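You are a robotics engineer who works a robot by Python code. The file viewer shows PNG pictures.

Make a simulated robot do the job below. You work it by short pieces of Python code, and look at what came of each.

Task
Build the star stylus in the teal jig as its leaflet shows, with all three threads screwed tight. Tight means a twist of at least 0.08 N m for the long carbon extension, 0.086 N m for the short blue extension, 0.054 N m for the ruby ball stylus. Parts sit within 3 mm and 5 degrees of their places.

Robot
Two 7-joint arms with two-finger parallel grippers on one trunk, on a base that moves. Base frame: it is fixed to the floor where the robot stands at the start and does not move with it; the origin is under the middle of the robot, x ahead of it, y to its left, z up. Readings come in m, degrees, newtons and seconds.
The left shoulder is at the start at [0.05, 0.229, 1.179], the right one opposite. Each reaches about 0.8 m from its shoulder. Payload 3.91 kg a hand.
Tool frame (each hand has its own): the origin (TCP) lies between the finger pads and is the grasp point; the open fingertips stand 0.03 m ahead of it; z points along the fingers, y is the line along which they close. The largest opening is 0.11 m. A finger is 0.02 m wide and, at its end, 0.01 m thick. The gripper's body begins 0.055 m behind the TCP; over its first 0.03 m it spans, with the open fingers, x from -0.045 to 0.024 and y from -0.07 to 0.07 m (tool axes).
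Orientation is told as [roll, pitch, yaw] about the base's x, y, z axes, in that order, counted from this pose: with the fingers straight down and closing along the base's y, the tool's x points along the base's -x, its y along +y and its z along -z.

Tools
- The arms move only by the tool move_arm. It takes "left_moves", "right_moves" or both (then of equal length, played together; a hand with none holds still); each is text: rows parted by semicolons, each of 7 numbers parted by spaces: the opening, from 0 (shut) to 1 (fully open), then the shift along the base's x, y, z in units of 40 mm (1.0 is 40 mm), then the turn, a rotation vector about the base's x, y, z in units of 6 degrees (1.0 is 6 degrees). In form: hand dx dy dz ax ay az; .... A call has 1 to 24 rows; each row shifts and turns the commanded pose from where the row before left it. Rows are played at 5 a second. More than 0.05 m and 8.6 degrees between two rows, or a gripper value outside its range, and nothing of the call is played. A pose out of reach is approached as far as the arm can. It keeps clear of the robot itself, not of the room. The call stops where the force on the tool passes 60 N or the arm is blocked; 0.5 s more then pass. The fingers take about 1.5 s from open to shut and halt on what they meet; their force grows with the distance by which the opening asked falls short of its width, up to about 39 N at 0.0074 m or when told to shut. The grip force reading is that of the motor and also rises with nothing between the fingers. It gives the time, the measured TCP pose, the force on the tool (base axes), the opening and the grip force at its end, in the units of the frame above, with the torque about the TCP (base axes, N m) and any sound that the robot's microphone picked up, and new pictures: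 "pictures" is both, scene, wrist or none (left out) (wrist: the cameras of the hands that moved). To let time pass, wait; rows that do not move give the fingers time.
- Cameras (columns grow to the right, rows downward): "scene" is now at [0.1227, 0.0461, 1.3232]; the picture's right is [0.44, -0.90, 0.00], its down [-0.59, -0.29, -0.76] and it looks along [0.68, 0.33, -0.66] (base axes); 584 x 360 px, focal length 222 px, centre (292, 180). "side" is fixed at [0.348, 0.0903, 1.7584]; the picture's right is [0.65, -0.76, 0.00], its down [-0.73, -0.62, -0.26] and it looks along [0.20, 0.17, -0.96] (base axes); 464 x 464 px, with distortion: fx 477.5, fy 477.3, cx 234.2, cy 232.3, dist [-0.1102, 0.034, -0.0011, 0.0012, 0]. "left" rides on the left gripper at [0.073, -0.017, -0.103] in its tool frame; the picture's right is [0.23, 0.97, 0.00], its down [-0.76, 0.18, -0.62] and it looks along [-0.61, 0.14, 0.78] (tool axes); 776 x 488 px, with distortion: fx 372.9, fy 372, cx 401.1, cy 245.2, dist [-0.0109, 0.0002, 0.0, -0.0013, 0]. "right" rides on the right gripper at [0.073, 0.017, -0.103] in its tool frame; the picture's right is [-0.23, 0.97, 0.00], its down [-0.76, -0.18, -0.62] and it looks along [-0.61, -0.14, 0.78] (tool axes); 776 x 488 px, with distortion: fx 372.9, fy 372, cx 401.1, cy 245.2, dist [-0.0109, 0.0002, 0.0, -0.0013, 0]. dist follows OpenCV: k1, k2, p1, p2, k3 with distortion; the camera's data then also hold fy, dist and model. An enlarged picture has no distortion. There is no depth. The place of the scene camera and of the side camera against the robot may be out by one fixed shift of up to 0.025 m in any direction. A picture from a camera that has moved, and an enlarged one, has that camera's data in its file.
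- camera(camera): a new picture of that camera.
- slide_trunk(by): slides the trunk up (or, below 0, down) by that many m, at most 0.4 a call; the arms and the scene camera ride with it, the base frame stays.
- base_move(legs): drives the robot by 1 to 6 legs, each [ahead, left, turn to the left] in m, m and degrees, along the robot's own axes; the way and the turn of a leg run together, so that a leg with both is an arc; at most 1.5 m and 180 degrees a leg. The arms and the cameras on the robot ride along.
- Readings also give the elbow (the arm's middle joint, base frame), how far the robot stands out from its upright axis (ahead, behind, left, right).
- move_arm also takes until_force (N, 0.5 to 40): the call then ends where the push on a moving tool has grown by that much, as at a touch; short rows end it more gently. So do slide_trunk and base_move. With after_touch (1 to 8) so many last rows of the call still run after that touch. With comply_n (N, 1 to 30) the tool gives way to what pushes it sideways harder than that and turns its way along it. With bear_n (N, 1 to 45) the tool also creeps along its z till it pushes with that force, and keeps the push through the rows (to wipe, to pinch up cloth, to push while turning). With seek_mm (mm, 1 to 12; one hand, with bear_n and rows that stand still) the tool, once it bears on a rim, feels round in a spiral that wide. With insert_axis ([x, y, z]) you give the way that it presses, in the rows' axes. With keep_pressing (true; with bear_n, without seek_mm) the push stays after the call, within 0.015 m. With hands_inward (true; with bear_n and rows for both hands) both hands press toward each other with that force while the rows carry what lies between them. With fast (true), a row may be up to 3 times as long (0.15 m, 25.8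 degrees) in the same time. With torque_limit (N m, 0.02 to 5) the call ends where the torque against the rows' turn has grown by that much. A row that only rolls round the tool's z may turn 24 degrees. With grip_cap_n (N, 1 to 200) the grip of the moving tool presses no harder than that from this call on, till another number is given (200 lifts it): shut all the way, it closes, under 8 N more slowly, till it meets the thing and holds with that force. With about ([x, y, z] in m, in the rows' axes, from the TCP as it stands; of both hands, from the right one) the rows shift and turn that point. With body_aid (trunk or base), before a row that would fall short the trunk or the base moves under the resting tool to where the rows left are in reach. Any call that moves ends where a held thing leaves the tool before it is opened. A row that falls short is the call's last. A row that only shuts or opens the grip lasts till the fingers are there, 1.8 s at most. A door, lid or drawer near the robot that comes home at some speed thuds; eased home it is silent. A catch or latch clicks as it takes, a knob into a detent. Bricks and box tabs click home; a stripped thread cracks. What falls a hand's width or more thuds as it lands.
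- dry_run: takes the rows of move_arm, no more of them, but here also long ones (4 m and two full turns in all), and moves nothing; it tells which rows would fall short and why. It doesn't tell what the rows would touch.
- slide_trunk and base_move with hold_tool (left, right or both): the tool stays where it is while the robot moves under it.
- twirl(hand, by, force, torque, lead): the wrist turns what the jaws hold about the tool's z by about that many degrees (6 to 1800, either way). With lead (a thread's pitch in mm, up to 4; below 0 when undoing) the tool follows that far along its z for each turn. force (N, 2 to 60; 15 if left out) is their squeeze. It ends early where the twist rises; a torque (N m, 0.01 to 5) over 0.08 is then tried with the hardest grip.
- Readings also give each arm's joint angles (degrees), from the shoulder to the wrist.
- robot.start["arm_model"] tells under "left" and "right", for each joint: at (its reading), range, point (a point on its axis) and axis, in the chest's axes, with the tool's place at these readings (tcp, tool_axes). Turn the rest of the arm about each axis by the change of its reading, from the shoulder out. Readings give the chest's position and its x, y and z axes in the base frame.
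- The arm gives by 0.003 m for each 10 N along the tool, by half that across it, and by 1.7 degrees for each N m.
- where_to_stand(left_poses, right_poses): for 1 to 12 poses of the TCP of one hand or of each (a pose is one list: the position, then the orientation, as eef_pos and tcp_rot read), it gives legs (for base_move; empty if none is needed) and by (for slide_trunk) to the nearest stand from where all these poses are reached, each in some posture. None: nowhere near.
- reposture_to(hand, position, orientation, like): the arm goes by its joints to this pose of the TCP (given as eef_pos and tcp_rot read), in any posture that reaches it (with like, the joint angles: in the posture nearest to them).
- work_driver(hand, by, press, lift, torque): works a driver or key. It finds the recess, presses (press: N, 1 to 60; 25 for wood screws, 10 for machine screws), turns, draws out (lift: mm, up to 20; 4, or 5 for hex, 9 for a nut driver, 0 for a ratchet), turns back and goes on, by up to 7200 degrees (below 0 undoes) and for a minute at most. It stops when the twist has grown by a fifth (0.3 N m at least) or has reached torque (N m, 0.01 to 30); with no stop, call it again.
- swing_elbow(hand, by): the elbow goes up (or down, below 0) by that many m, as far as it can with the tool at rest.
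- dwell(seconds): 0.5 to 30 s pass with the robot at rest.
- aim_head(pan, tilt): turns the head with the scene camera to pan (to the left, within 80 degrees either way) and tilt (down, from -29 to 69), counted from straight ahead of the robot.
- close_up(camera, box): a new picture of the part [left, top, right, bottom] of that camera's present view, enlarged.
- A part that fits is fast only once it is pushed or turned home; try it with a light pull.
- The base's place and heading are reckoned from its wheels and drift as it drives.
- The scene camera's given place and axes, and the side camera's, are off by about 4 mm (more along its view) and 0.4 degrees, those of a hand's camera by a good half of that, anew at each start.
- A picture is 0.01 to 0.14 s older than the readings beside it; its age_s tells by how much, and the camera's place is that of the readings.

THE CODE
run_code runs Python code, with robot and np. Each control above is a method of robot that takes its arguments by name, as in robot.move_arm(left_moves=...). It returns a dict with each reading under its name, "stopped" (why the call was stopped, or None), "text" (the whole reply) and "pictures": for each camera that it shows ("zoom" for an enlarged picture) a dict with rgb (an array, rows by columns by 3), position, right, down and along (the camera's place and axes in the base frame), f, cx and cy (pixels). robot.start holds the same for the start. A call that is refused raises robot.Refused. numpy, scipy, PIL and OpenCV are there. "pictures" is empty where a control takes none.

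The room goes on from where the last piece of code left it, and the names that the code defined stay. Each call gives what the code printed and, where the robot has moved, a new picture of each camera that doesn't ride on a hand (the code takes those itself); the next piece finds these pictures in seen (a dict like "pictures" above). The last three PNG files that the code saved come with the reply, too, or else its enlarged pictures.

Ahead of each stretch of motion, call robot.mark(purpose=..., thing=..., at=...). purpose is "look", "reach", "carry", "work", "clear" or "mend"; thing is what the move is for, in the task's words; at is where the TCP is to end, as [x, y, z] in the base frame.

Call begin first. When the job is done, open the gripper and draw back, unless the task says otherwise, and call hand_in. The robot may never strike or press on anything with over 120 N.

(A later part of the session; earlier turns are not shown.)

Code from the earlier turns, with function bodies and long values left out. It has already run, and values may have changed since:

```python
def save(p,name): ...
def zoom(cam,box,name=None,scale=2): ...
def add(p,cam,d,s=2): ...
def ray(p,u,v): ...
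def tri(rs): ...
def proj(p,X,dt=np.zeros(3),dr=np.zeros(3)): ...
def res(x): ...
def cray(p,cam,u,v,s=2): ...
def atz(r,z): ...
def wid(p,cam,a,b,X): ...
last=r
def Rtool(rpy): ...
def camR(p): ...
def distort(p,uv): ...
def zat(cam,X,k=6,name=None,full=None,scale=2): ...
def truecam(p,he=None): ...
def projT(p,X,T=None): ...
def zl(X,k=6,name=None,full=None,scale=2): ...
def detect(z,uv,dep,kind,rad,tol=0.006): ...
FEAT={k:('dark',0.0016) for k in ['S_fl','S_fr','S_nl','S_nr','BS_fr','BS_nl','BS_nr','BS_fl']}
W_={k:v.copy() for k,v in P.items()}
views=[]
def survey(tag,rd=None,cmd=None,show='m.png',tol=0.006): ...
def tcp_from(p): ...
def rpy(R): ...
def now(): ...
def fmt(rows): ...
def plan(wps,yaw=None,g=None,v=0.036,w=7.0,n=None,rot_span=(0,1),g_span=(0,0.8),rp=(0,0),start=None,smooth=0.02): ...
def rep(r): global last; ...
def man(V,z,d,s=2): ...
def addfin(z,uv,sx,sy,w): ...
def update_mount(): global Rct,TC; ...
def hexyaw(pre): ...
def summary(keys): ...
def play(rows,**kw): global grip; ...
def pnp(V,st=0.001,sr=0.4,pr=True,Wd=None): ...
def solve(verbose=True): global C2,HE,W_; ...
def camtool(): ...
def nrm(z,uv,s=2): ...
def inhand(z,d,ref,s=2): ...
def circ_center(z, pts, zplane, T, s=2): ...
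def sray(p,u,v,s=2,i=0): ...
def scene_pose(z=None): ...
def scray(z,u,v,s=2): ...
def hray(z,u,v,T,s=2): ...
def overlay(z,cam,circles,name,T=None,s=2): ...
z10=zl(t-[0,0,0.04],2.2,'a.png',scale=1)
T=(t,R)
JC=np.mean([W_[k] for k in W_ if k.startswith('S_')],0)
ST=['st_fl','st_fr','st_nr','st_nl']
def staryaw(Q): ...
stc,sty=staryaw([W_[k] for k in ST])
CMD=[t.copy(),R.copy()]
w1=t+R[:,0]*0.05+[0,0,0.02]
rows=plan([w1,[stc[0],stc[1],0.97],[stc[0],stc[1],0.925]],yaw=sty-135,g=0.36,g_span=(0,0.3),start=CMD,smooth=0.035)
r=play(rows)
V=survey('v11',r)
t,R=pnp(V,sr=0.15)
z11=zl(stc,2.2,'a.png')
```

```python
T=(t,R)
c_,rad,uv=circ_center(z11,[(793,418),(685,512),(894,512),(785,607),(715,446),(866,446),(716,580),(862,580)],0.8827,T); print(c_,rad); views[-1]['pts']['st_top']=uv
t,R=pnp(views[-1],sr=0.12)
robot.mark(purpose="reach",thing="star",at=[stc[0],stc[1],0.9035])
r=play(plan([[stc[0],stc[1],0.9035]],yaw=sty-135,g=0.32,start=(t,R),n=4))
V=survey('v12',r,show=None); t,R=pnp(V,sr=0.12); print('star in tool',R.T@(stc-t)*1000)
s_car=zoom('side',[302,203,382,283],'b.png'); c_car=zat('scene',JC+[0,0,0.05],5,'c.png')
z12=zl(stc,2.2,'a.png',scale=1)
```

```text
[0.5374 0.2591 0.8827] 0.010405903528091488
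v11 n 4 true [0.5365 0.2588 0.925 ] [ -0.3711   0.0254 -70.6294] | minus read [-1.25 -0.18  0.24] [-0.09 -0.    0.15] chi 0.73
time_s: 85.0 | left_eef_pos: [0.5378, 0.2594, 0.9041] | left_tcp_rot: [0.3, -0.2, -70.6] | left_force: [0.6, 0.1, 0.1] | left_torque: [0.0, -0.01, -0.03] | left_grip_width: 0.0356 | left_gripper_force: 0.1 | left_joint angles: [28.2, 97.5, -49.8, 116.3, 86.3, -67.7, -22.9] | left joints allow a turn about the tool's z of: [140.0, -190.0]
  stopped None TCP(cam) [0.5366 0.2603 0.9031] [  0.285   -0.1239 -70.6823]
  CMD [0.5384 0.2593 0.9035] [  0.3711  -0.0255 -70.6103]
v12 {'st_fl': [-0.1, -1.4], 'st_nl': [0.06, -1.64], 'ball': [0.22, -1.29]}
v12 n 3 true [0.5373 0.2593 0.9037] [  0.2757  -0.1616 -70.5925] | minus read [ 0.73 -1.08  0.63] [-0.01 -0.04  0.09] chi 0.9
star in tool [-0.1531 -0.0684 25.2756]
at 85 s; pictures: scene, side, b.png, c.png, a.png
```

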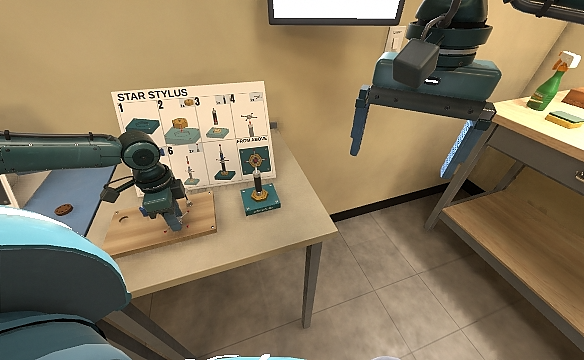

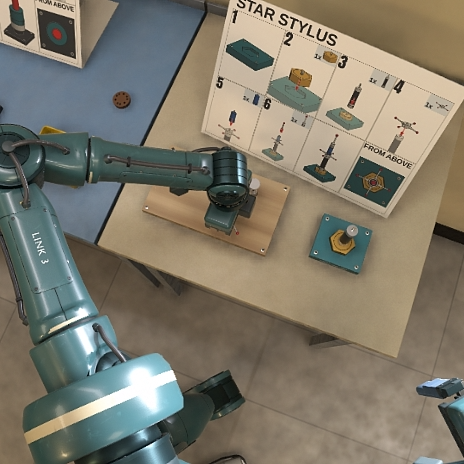

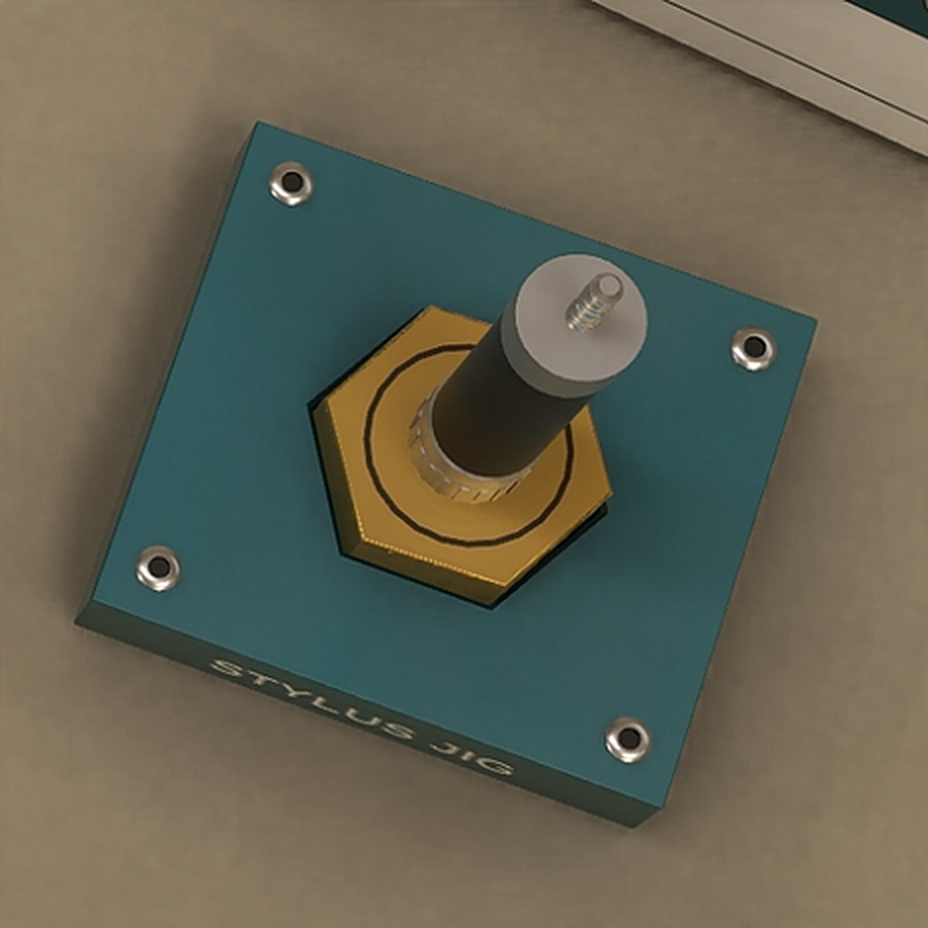

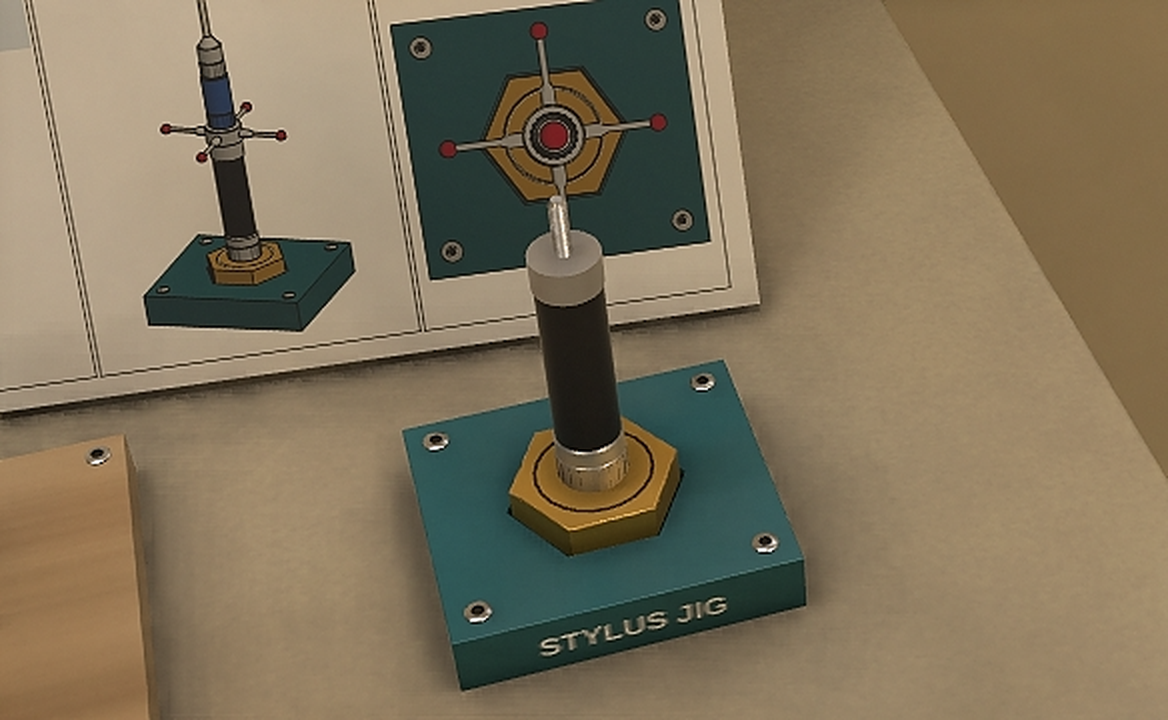

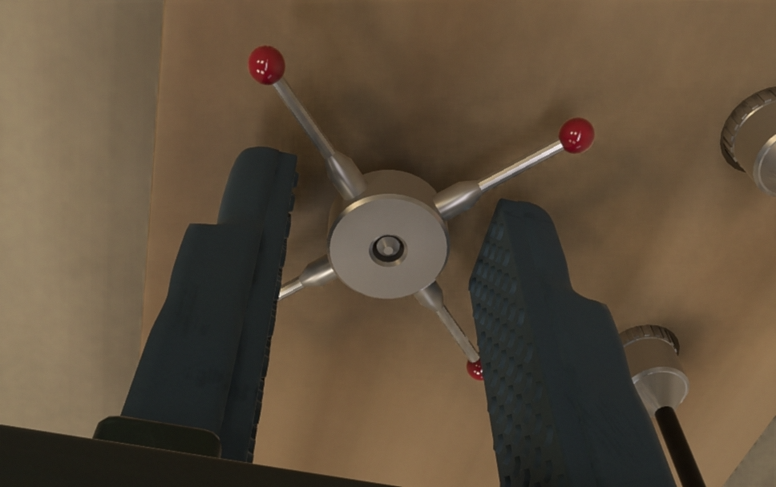

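```python
t10=pnp(views[10],sr=0.12)
stud=tri([sray(s_car,610,285.5),hray(z10,393.5,443.5,t10,s=1)]); print('stud',stud,atz(sray(s_car,610,285.5),0.976),atz(sray(s_car,581,318),0.9587))
Q=[atz(sray(s_car,*uv),0.879) for uv in [(430,305),(613,491),(506,586),(362,540),(326,401)]]
print('hex yaw',np.degrees(np.arctan2(*(Q[4]-Q[1])[[1,0]]))-90,np.degrees(np.arctan2(*(Q[0]-Q[2])[[1,0]]))-30)
r=play([[0,0,0,0,0,0,0]],grip_cap_n=15)
z13=zl(stc,2.2,'a.png',scale=1)
```

```text
v10 n 3 true [0.6387 0.061  0.9587] [ -0.7692  -0.1997 -69.1304] | minus read [-0.72  0.21 -0.19] [-0.02  0.05 -0.01] chi 0.25
stud [0.6386 0.0613 0.9762] [0.6386 0.0613 0.976 ] [0.6383 0.0614 0.9587]
hex yaw 21.894442712444487 21.64187628775631
time_s: 86.0 | left_eef_pos: [0.5378, 0.2595, 0.9039] | left_tcp_rot: [0.2, -0.2, -70.6] | left_force: [0.6, -0.3, -0.9] | left_mean force: [-0.35, 0.14, -0.4] | left_torque: [-0.02, 0.0, -0.01] | left_grip_width: 0.0253 | left_gripper_force: 13.5 | left_joint angles: [28.2, 97.5, -49.8, 116.3, 86.3, -67.7, -22.9] | left joints allow a turn about the tool's z of: [140.0, -190.0]
  stopped None TCP(cam) [0.5366 0.2603 0.9029] [  0.2781  -0.1275 -70.6829]
  CMD [0.5384 0.2593 0.9035] [  0.3711  -0.0255 -70.6103]
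at 86 s; pictures: scene, side, a.png
```

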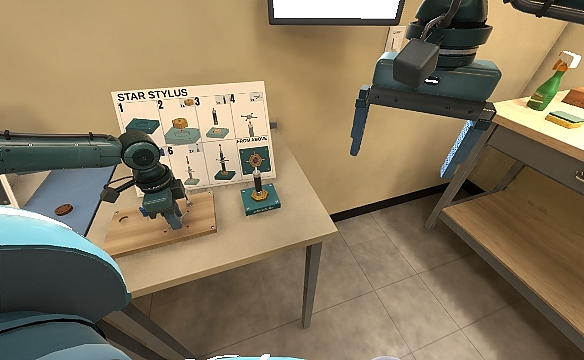

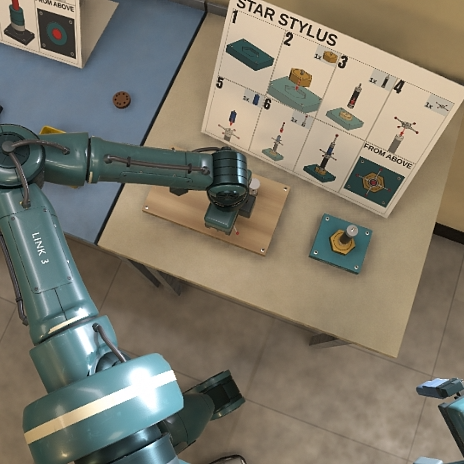

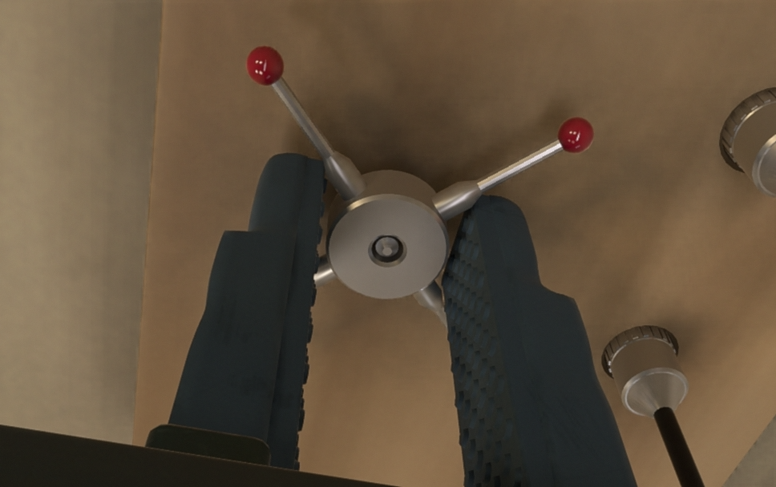

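```python
for k in ST: FEAT.pop(k)
CMD[0]=CMD[0]+[-0.0006,0,0]; CMD[1]=Rtool([0.3,-0.05,-70.6])
robot.mark(purpose="carry",thing="star onto the long carbon extension",at=[0.6385,0.0614,0.9885])
c=CMD[0]
rows=plan([[c[0],c[1],0.99],[0.6385,0.0614,1.055],[0.6385,0.0614,1.0115]],yaw=-21.6,start=CMD,smooth=0.045,rot_span=(0.2,0.88))
d=robot.dry_run(left_moves=fmt(rows)); print(d['text'])
assert d['text'].startswith('every row')
r=play(rows)
V=survey('v14',r); t,R=pnp(V,sr=0.12)
z14=zl(t-[0,0,0.025],2.2,'a.png'); z=zat('scene',JC+[0,0,0.1],6,'b.png')
```

```text
every row is in reach
time_s: 89.1 | left_eef_pos: [0.6391, 0.0622, 1.0118] | left_tcp_rot: [-0.2, -0.3, -21.6] | left_force: [-0.8, 0.3, -0.8] | left_torque: [0.0, 0.0, -0.04] | left_grip_width: 0.0252 | left_gripper_force: 13.4 | left_joint angles: [73.4, 54.1, -62.6, 92.7, 80.7, -103.8, 38.8] | left joints allow a turn about the tool's z of: [210.0, -130.0]
  stopped None TCP(cam) [0.6395 0.0623 1.011 ] [ -0.162   -0.1352 -21.7927]
  CMD [0.6385 0.0614 1.0115] [  0.    0.  -21.6]
v14 {'S_fl': [0.26, 0.05], 'S_nl': [0.54, 0.37], 'S_nr': [0.66, -0.02], 'BS_fr': [-0.2, 0.49]}
v14 n 4 true [0.6392 0.0619 1.0119] [ -0.1816  -0.1277 -21.6703] | minus read [-0.36 -0.39  0.84] [-0.02  0.01  0.12] chi 0.35
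at 89 s; pictures: scene, side, m.png, a.png, b.png
```

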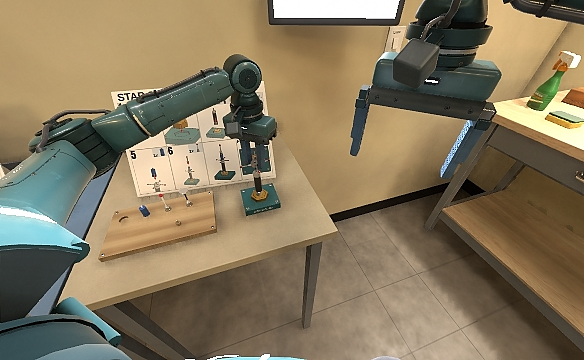

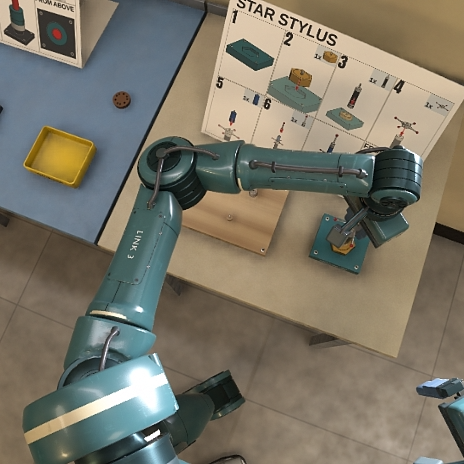

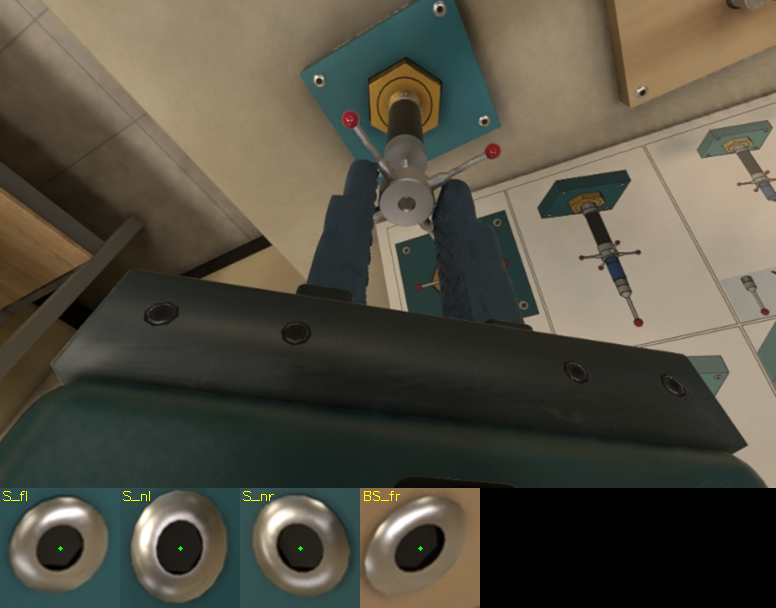

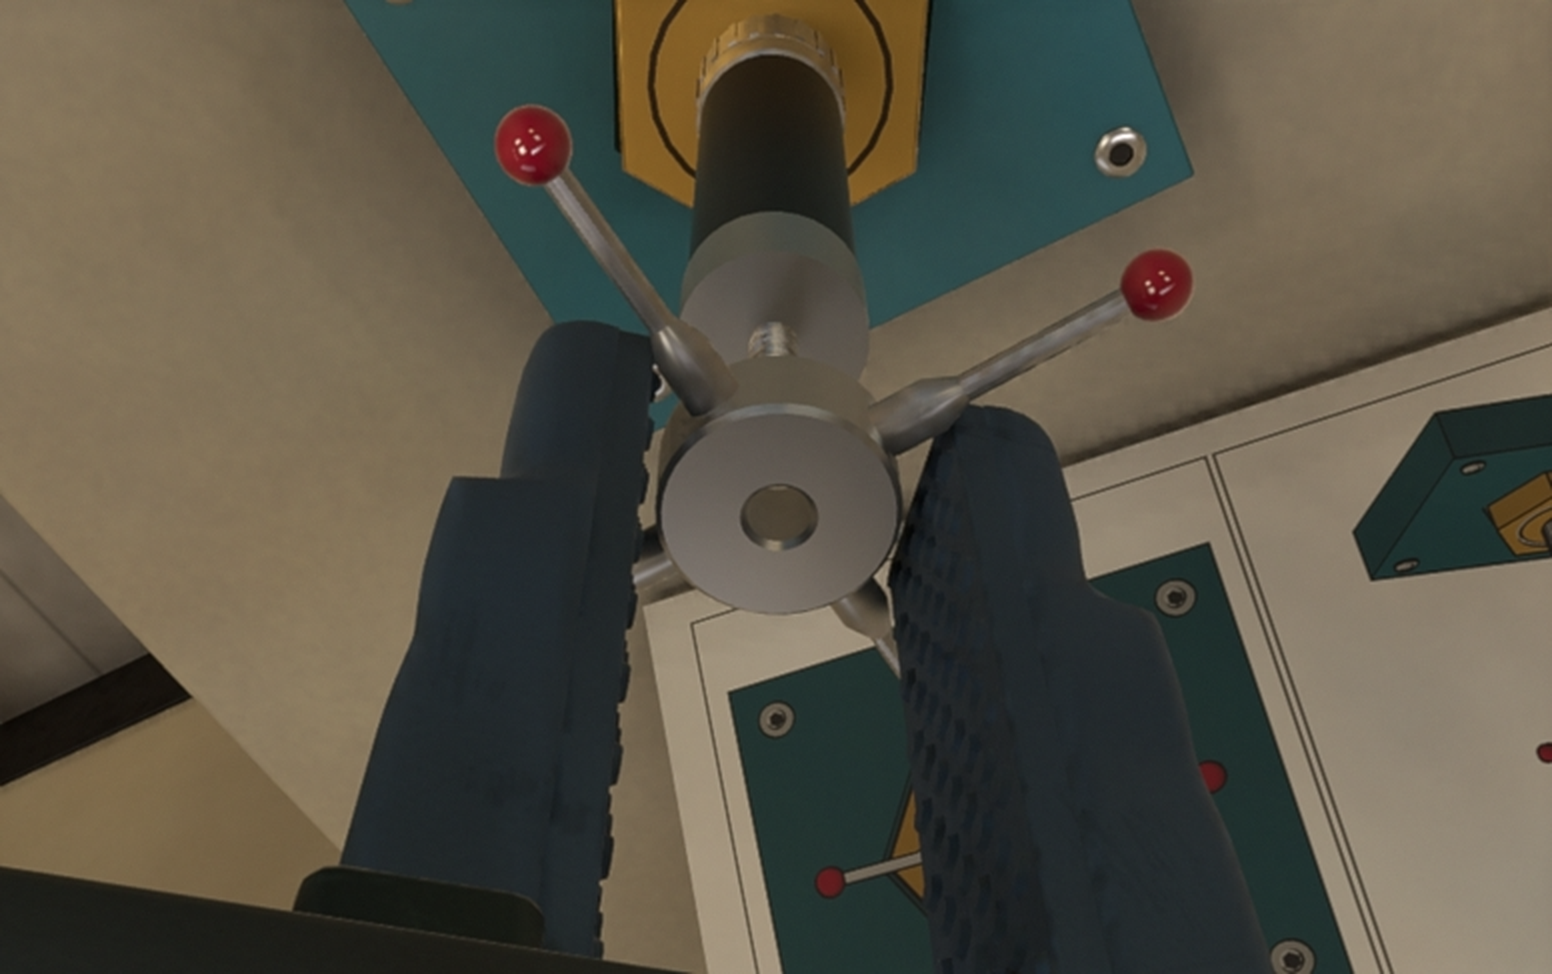

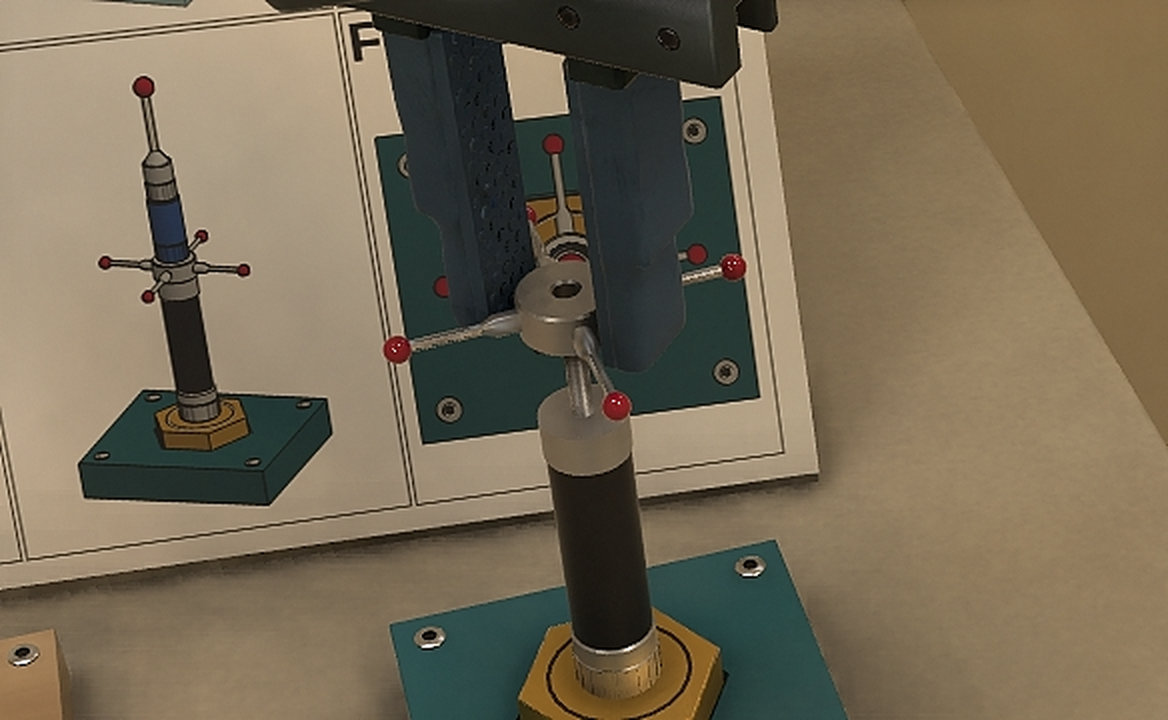

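```python
T=(t,R)
hub=circ_center(z14,[(781,415),(662,512),(896,514),(778,611),(697,443),(864,446),(698,584),(860,584)],t[2]-0.021,T); print(hub[:2])
print('car top',circ_center(z14,[(774,254),(680,332),(868,335),(706,280),(842,281)],0.9587,T)[:2])
dxy=np.array([0.6385,0.0613])-(hub[0]+R[:,2]*0.009)[:2]; print(dxy)
assert np.abs(dxy).max()<0.002
rows=[[0,dxy[0]/0.04,dxy[1]/0.04,-0.05,0,0,0],[0,0,0,-0.05,0,0,0],[0,0,0,-0.05,0,0,0],[0,0,0,-0.05,0,0,0]]+[[0,0,0,-0.08,0,0,0]]*4+[[0,0,0,-0.035,0,0,0]]*4
r=play(rows,until_force=3)
V=survey('v15',r,show=None); t,R=pnp(V,sr=0.12)
z15=zl(t-[0,0,0.025],2.2,'a.png',scale=1); z=zat('scene',JC+[0,0,0.1],6,'b.png')
```

```text
(array([0.6396, 0.0617, 0.9909]), np.float64(0.010301006776206025))
car top (array([0.6387, 0.0615, 0.9587]), np.float64(0.009794039099816368))
[-0.0012 -0.0003]
time_s: 92.1 | left_eef_pos: [0.6379, 0.0619, 0.9891] | left_tcp_rot: [-0.3, -0.2, -21.8] | left_force: [0.1, 0.0, 0.4] | left_torque: [0.0, -0.01, 0.02] | left_grip_width: 0.0252 | left_gripper_force: 13.3 | left_joint angles: [70.8, 54.3, -63.2, 93.0, 79.3, -101.1, 38.8] | left joints allow a turn about the tool's z of: [210.0, -130.0] | stopped in row 12 (left hand): the force on the tool changed by as much as was asked; the commanded pose now lies on the row's line, as far along as the tool got
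  stopped stopped in row 12 (left hand): the force on the tool changed by as much as was asked; the commanded pose now lies on the row's line, as far along as the tool got TCP(cam) [0.6377 0.0605 0.9877] [ -0.2265  -0.1516 -21.783 ]
  CMD [0.6373 0.0611 0.9851] [  0.    0.  -21.6]
v15 {'S_fl': [-1.34, -0.65], 'S_nl': [-1.04, -0.28], 'S_nr': [-0.93, -0.6], 'BS_fr': [-1.85, -0.3]}
v15 n 4 true [0.638  0.0614 0.9889] [ -0.1542  -0.1562 -21.6864] | minus read [0.27 0.91 1.13] [ 0.07 -0.    0.1 ] chi 0.37
at 92 s; pictures: scene, side, a.png, b.png
```

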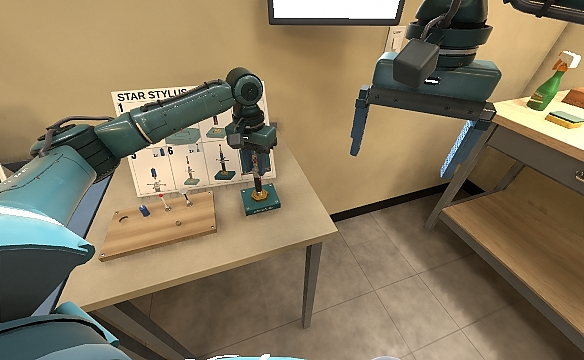

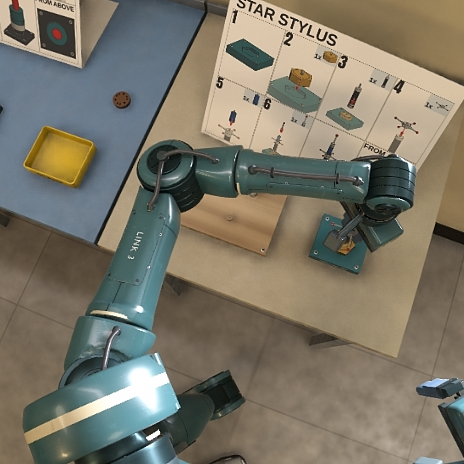

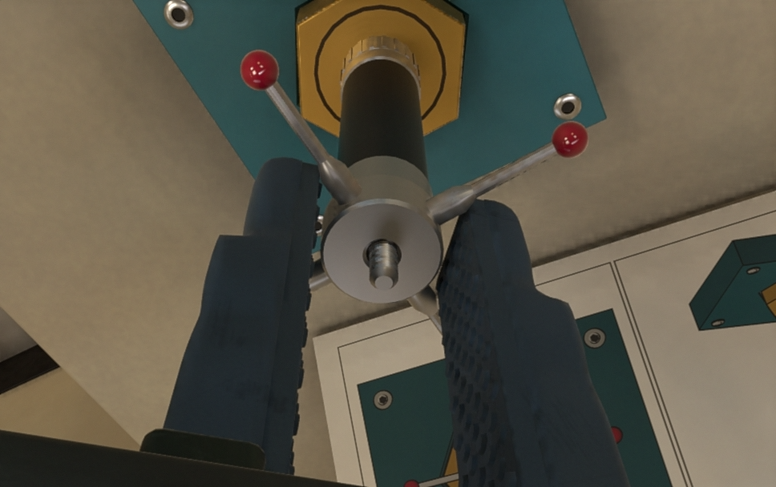

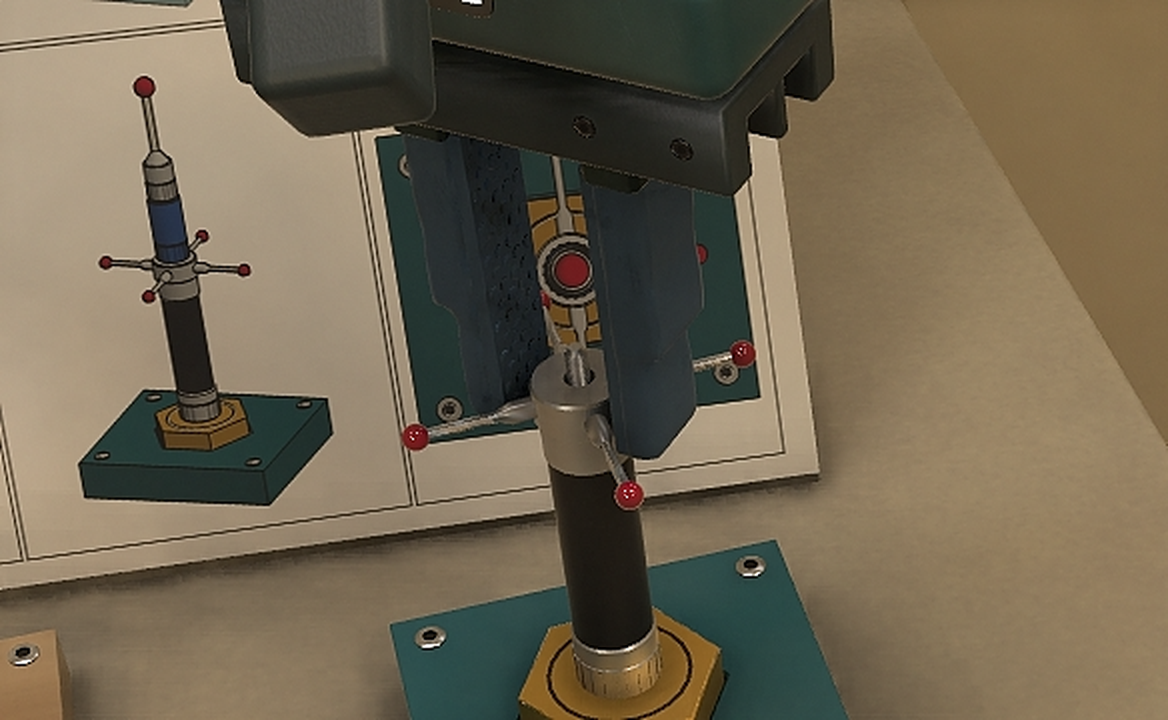

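```python
CMD[0]=np.array([0.6378,0.0612,0.9886])
robot.mark(purpose="clear",thing="star",at=[0.638,0.0614,1.02])
robot.move_arm(left_moves="0.32 0 0 0 0 0 0"); grip=0.32
bp=np.r_[(W_['blue_top'][:2]+W_['blue_stud'][:2])/2,0.9037]; print(bp,W_['blue_top'])
robot.mark(purpose="reach",thing="short blue extension",at=bp.tolist())
c=CMD[0]
rows=plan([[c[0],c[1],1.05],[bp[0],bp[1],0.985],bp],yaw=49.4,g=0.29,g_span=(0.3,0.7),start=CMD,smooth=0.035,rot_span=(0.1,0.85))
r=play(rows,grip_cap_n=200)
V=survey('v16',r); t,R=pnp(V,sr=0.12)
z16=zl(t-[0,0,0.025],2.5,'a.png'); s_st=zoom('side',[312,190,392,270],'b.png')
```

```text
[0.5706 0.3608 0.9037] [0.5705 0.3607 0.8917]
time_s: 96.4 | left_eef_pos: [0.5705, 0.3613, 0.9042] | left_tcp_rot: [-0.1, 0.1, 49.3] | left_force: [-0.4, 0.5, -0.5] | left_torque: [0.02, -0.01, 0.01] | left_grip_width: 0.0324 | left_gripper_force: 0.0 | left_joint angles: [56.6, 100.5, -77.8, 100.1, 92.4, -68.6, 74.4] | left joints allow a turn about the tool's z of: [240.0, -90.0]
  stopped None TCP(cam) [0.5704 0.3607 0.9037] [-0.0929  0.152  49.1857]
  CMD [0.5706 0.3608 0.9037] [ 0.   0.  49.4]
v16 {'BS_nl': [-0.48, 0.47], 'ball': [-0.16, 0.3]}
v16 n 2 true [0.57   0.3605 0.9037] [-0.0989  0.1776 49.2238] | minus read [-0.4  -0.19 -0.04] [-0.01  0.03  0.04] chi 0.07
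at 96 s; pictures: scene, side, m.png, a.png, b.png
```

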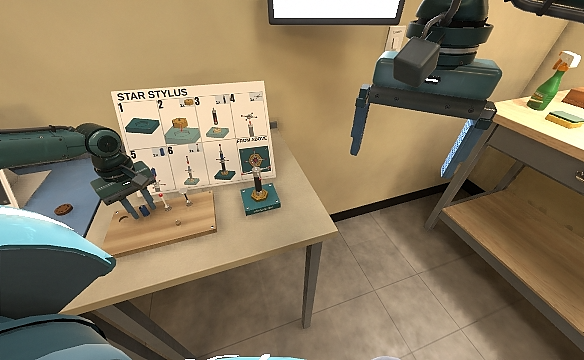

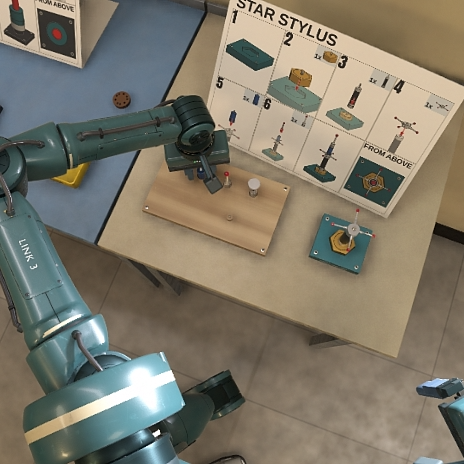

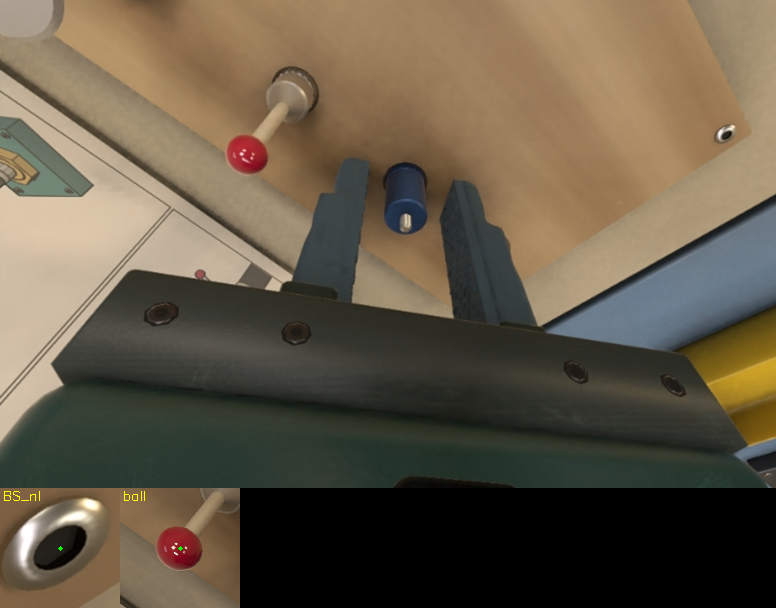

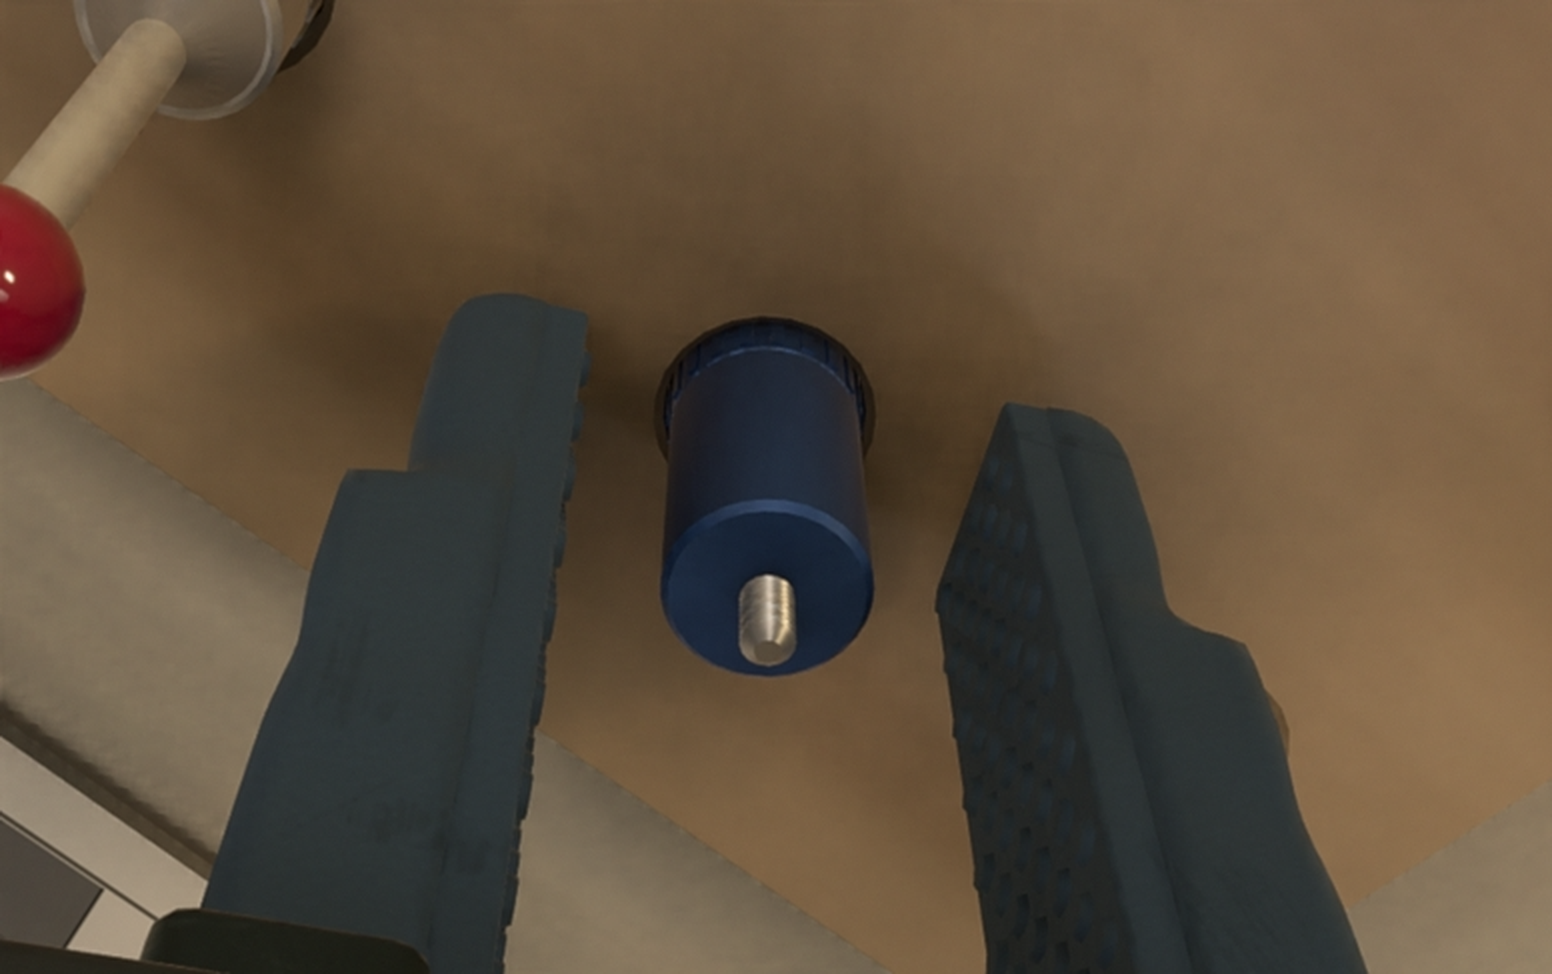

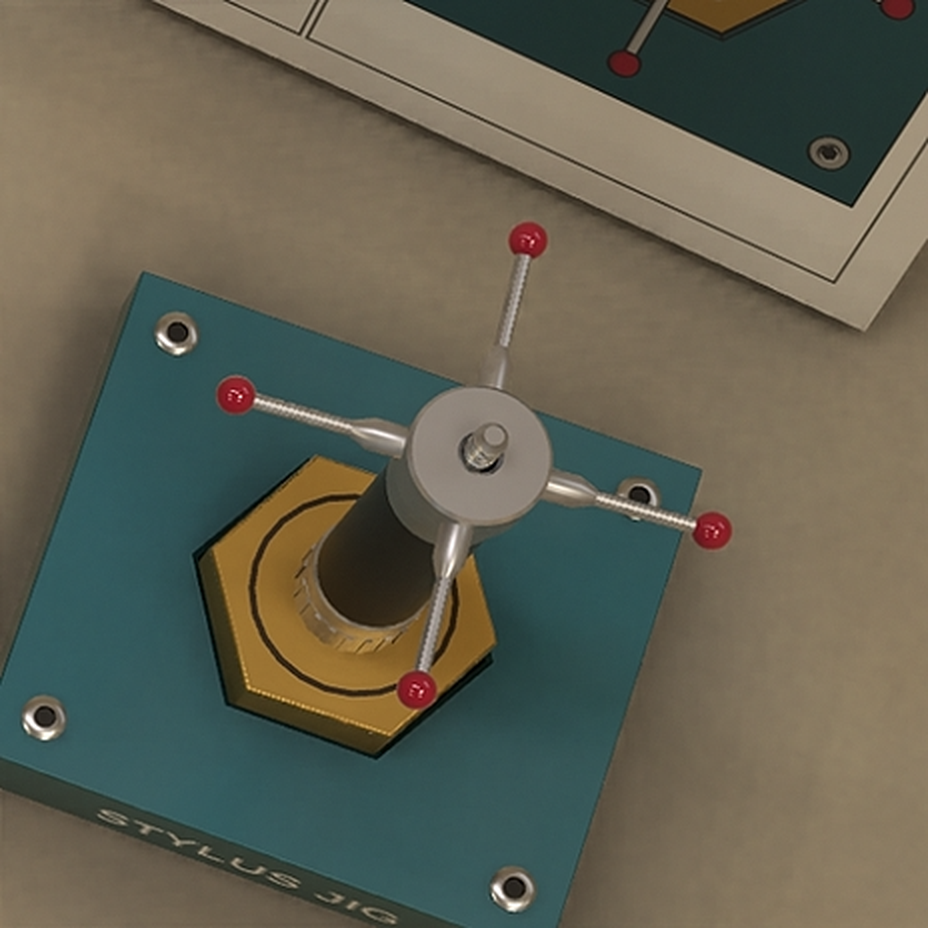

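```python
T=(t,R)
Q=[atz(sray(s_st,*uv),0.9634) for uv in [(528,240.5),(712.5,530.5),(416.5,689.5),(236.5,394.5)]]
print('star',staryaw(Q),'stud',atz(sray(s_st,493.5,436),0.9762))
c_,rad,uv=circ_center(z16,[(766,512),(667,592),(868,592),(768,671),(697,535),(837,536),(696,648),(840,648)],0.8917,T); print(c_,rad); views[-1]['pts']['blue_top']=uv
man(views[-1],z16,dict(blue_stud=(768,652)))
t,R=pnp(views[-1],sr=0.12); T=(t,R)
c_,rad,uv=circ_center(z16,[(765,316),(654,418),(875,412),(666,460),(864,458),(685,346),(843,344)],0.865,T); print('hole',c_,rad,R.T@(c_-t)*1000)
for k in ('blue_top','blue_stud'): print(k,R.T@(W_[k]-t)*1000)
z16b=zl(W_['ball']-[0,0,0.025],3.5,'a.png'); T16=T
```

```text
star (array([0.6379, 0.0611, 0.9634]), np.float64(23.287765673502278)) stud [0.6384 0.0614 0.9762]
[0.5709 0.3609 0.8917] 0.007315228415403761
v16 n 4 true [0.5699 0.3605 0.9034] [-0.0823  0.2868 49.188 ] | minus read [-0.48 -0.21 -0.33] [0.01 0.13 0.  ] chi 1.22
hole [0.5706 0.3606 0.865 ] 0.009483811240150158 [-0.6699 -0.4187 38.3631]
blue_top [-0.5899 -0.261  11.7091]
blue_stud [-0.8195 -0.3751  4.9205]
at 96 s; pictures: a.png
```

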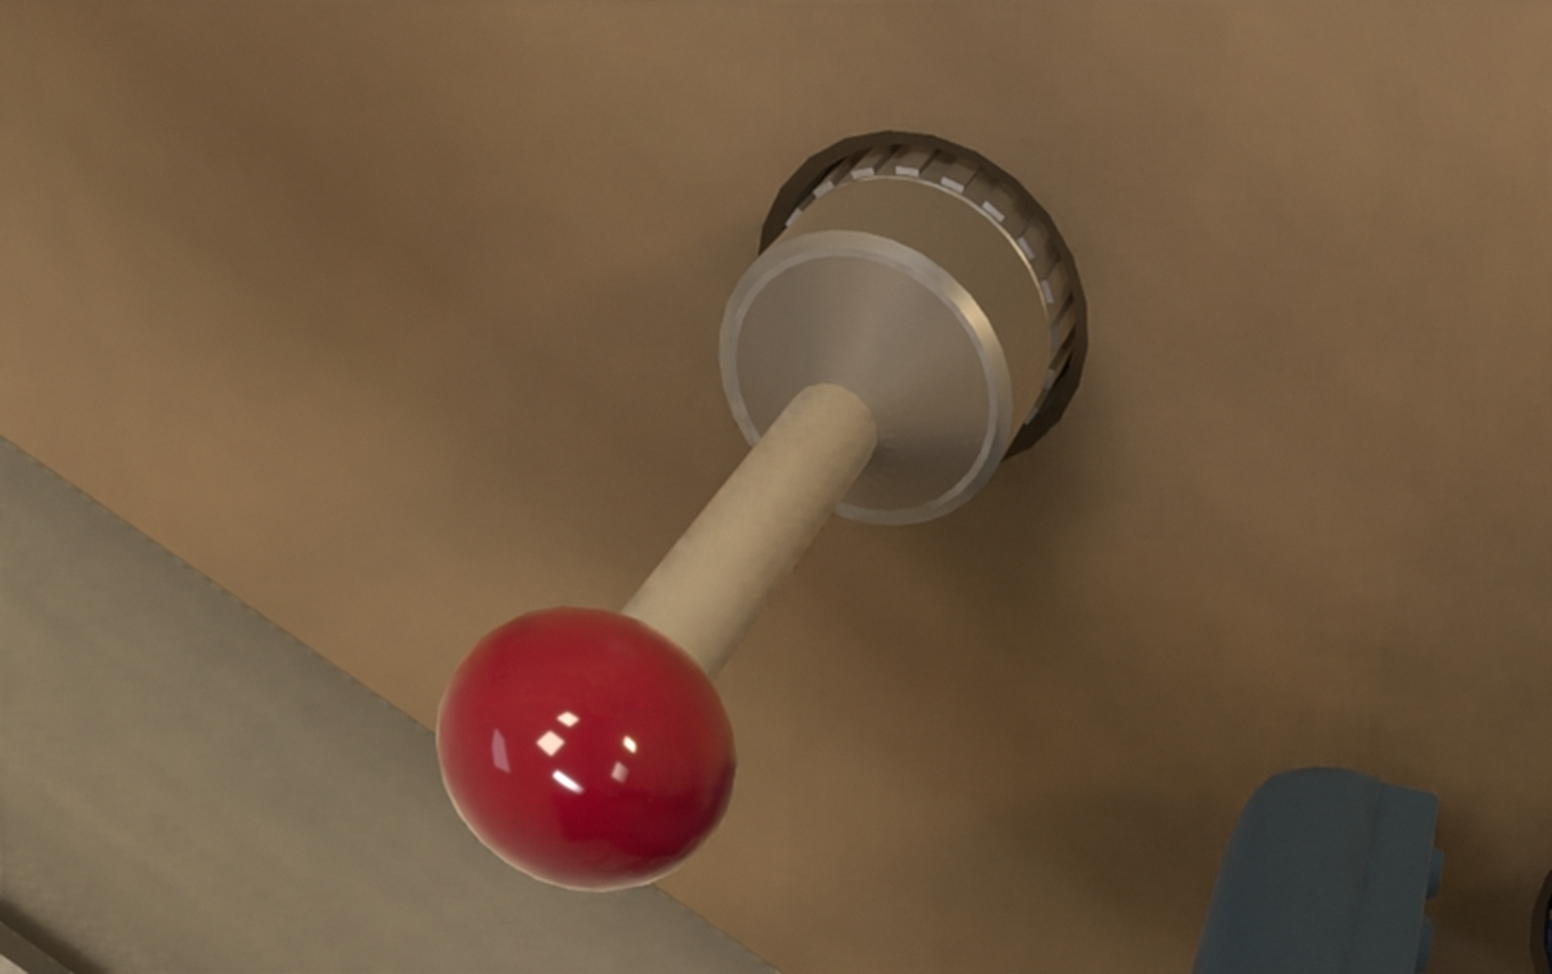

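```python
rh=circ_center(z16b,[(900,129),(760,250),(1088,320),(1030,446),(800,170),(1030,195),(1075,385)],0.865,T16); print('ruby hole',rh[:2])
for zz in (0.875,0.876,0.877): print(circ_center(z16b,[(835,230),(719,345),(1012,415),(895,524),(750,270),(965,290),(975,497),(745,437)],zz,T16)[:2])
print(W_['ball'])
r=play([[0.25,0.0007/0.04,0.0002/0.04,0,0,0,0],[0,0,0,0,0,0,0]],grip_cap_n=20)
assert 0.013<r['left_grip_width']<0.018
robot.mark(purpose="carry",thing="short blue extension",at=[0.6385,0.0614,1.017])
c=CMD[0]
rows=plan([[c[0],c[1],1.015],[0.6383,0.0613,1.07],[0.6383,0.0613,1.029]],yaw=95,start=CMD,smooth=0.04,rot_span=(0.2,0.88))
d=robot.dry_run(left_moves=fmt(rows)); print(d['text'])
assert d['text'].startswith('every row')
r=play(rows)
V=survey('v17',r); t,R=pnp(V,sr=0.12); T=(t,R)
z17=zl(t-[0,0,0.035],2.5); z=zat('scene',JC+[0,0,0.1],6)
SC=scene_pose()
cs=[(t+R@[0,0,0.0455],0.008),(t+R@[0,0,0.0117],0.0073),([0.6384,0.0614,0.9762],0.0015),([0.638,0.0611,0.9679],0.0104)]
overlay(z17,'left',cs,'a.png',T); overlay(z,'scene',cs,'b.png')
```

```text
ruby hole (array([0.5887, 0.3088, 0.865 ]), np.float64(0.008460853057488543))
(array([0.5898, 0.3092, 0.875 ]), np.float64(0.007121610431319508))
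(array([0.5893, 0.3091, 0.876 ]), np.float64(0.007067306633268821))
(array([0.5889, 0.309 , 0.877 ]), np.float64(0.007013002835218083))
[0.5887 0.3089 0.9192]
time_s: 97.8 | left_eef_pos: [0.5704, 0.3603, 0.9028] | left_tcp_rot: [-0.1, 0.1, 49.3] | left_force: [0.0, 0.3, 0.5] | left_torque: [-0.01, 0.02, 0.03] | left_grip_width: 0.0146 | left_gripper_force: 17.9 | left_joint angles: [56.6, 100.4, -77.7, 99.9, 92.4, -68.6, 74.4] | left joints allow a turn about the tool's z of: [240.0, -90.0]
  stopped None TCP(cam) [0.5705 0.3612 0.9043] [-0.052   0.1502 49.2182]
  CMD [0.5713 0.361  0.9037] [ 0.   0.  49.4]
every row is in reach
time_s: 101.2 | left_eef_pos: [0.6386, 0.0607, 1.0275] | left_tcp_rot: [-0.2, 0.2, 95.0] | left_force: [-0.3, 0.0, -0.9] | left_torque: [0.0, -0.05, -0.02] | left_grip_width: 0.0146 | left_gripper_force: 17.7 | left_joint angles: [78.1, 54.6, -66.2, 92.5, 83.5, -104.0, 156.2] | left joints allow a turn about the tool's z of: [320.0, -10.0]
  stopped None TCP(cam) [0.6377 0.0609 1.0289] [-0.1363  0.3286 94.8483]
  CMD [0.6383 0.0613 1.029 ] [ 0.  0. 95.]
v17 {'S_fl': [0.42, 0.1], 'S_fr': [0.76, 0.15], 'S_nr': [0.68, 0.44], 'BS_fr': [0.1, -0.04]}
v17 n 4 true [0.6382 0.0608 1.0289] [-0.1746  0.3281 95.0287] | minus read [ 0.51 -0.09  0.08] [-0.04 -0.    0.18] chi 0.23
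scene n 9 chi 3.2902258620936444 [-0.007  -0.0261 -0.0012  0.0167 -0.0074  0.0114]
at 101 s; pictures: scene, side, m.png, a.png, b.png
```

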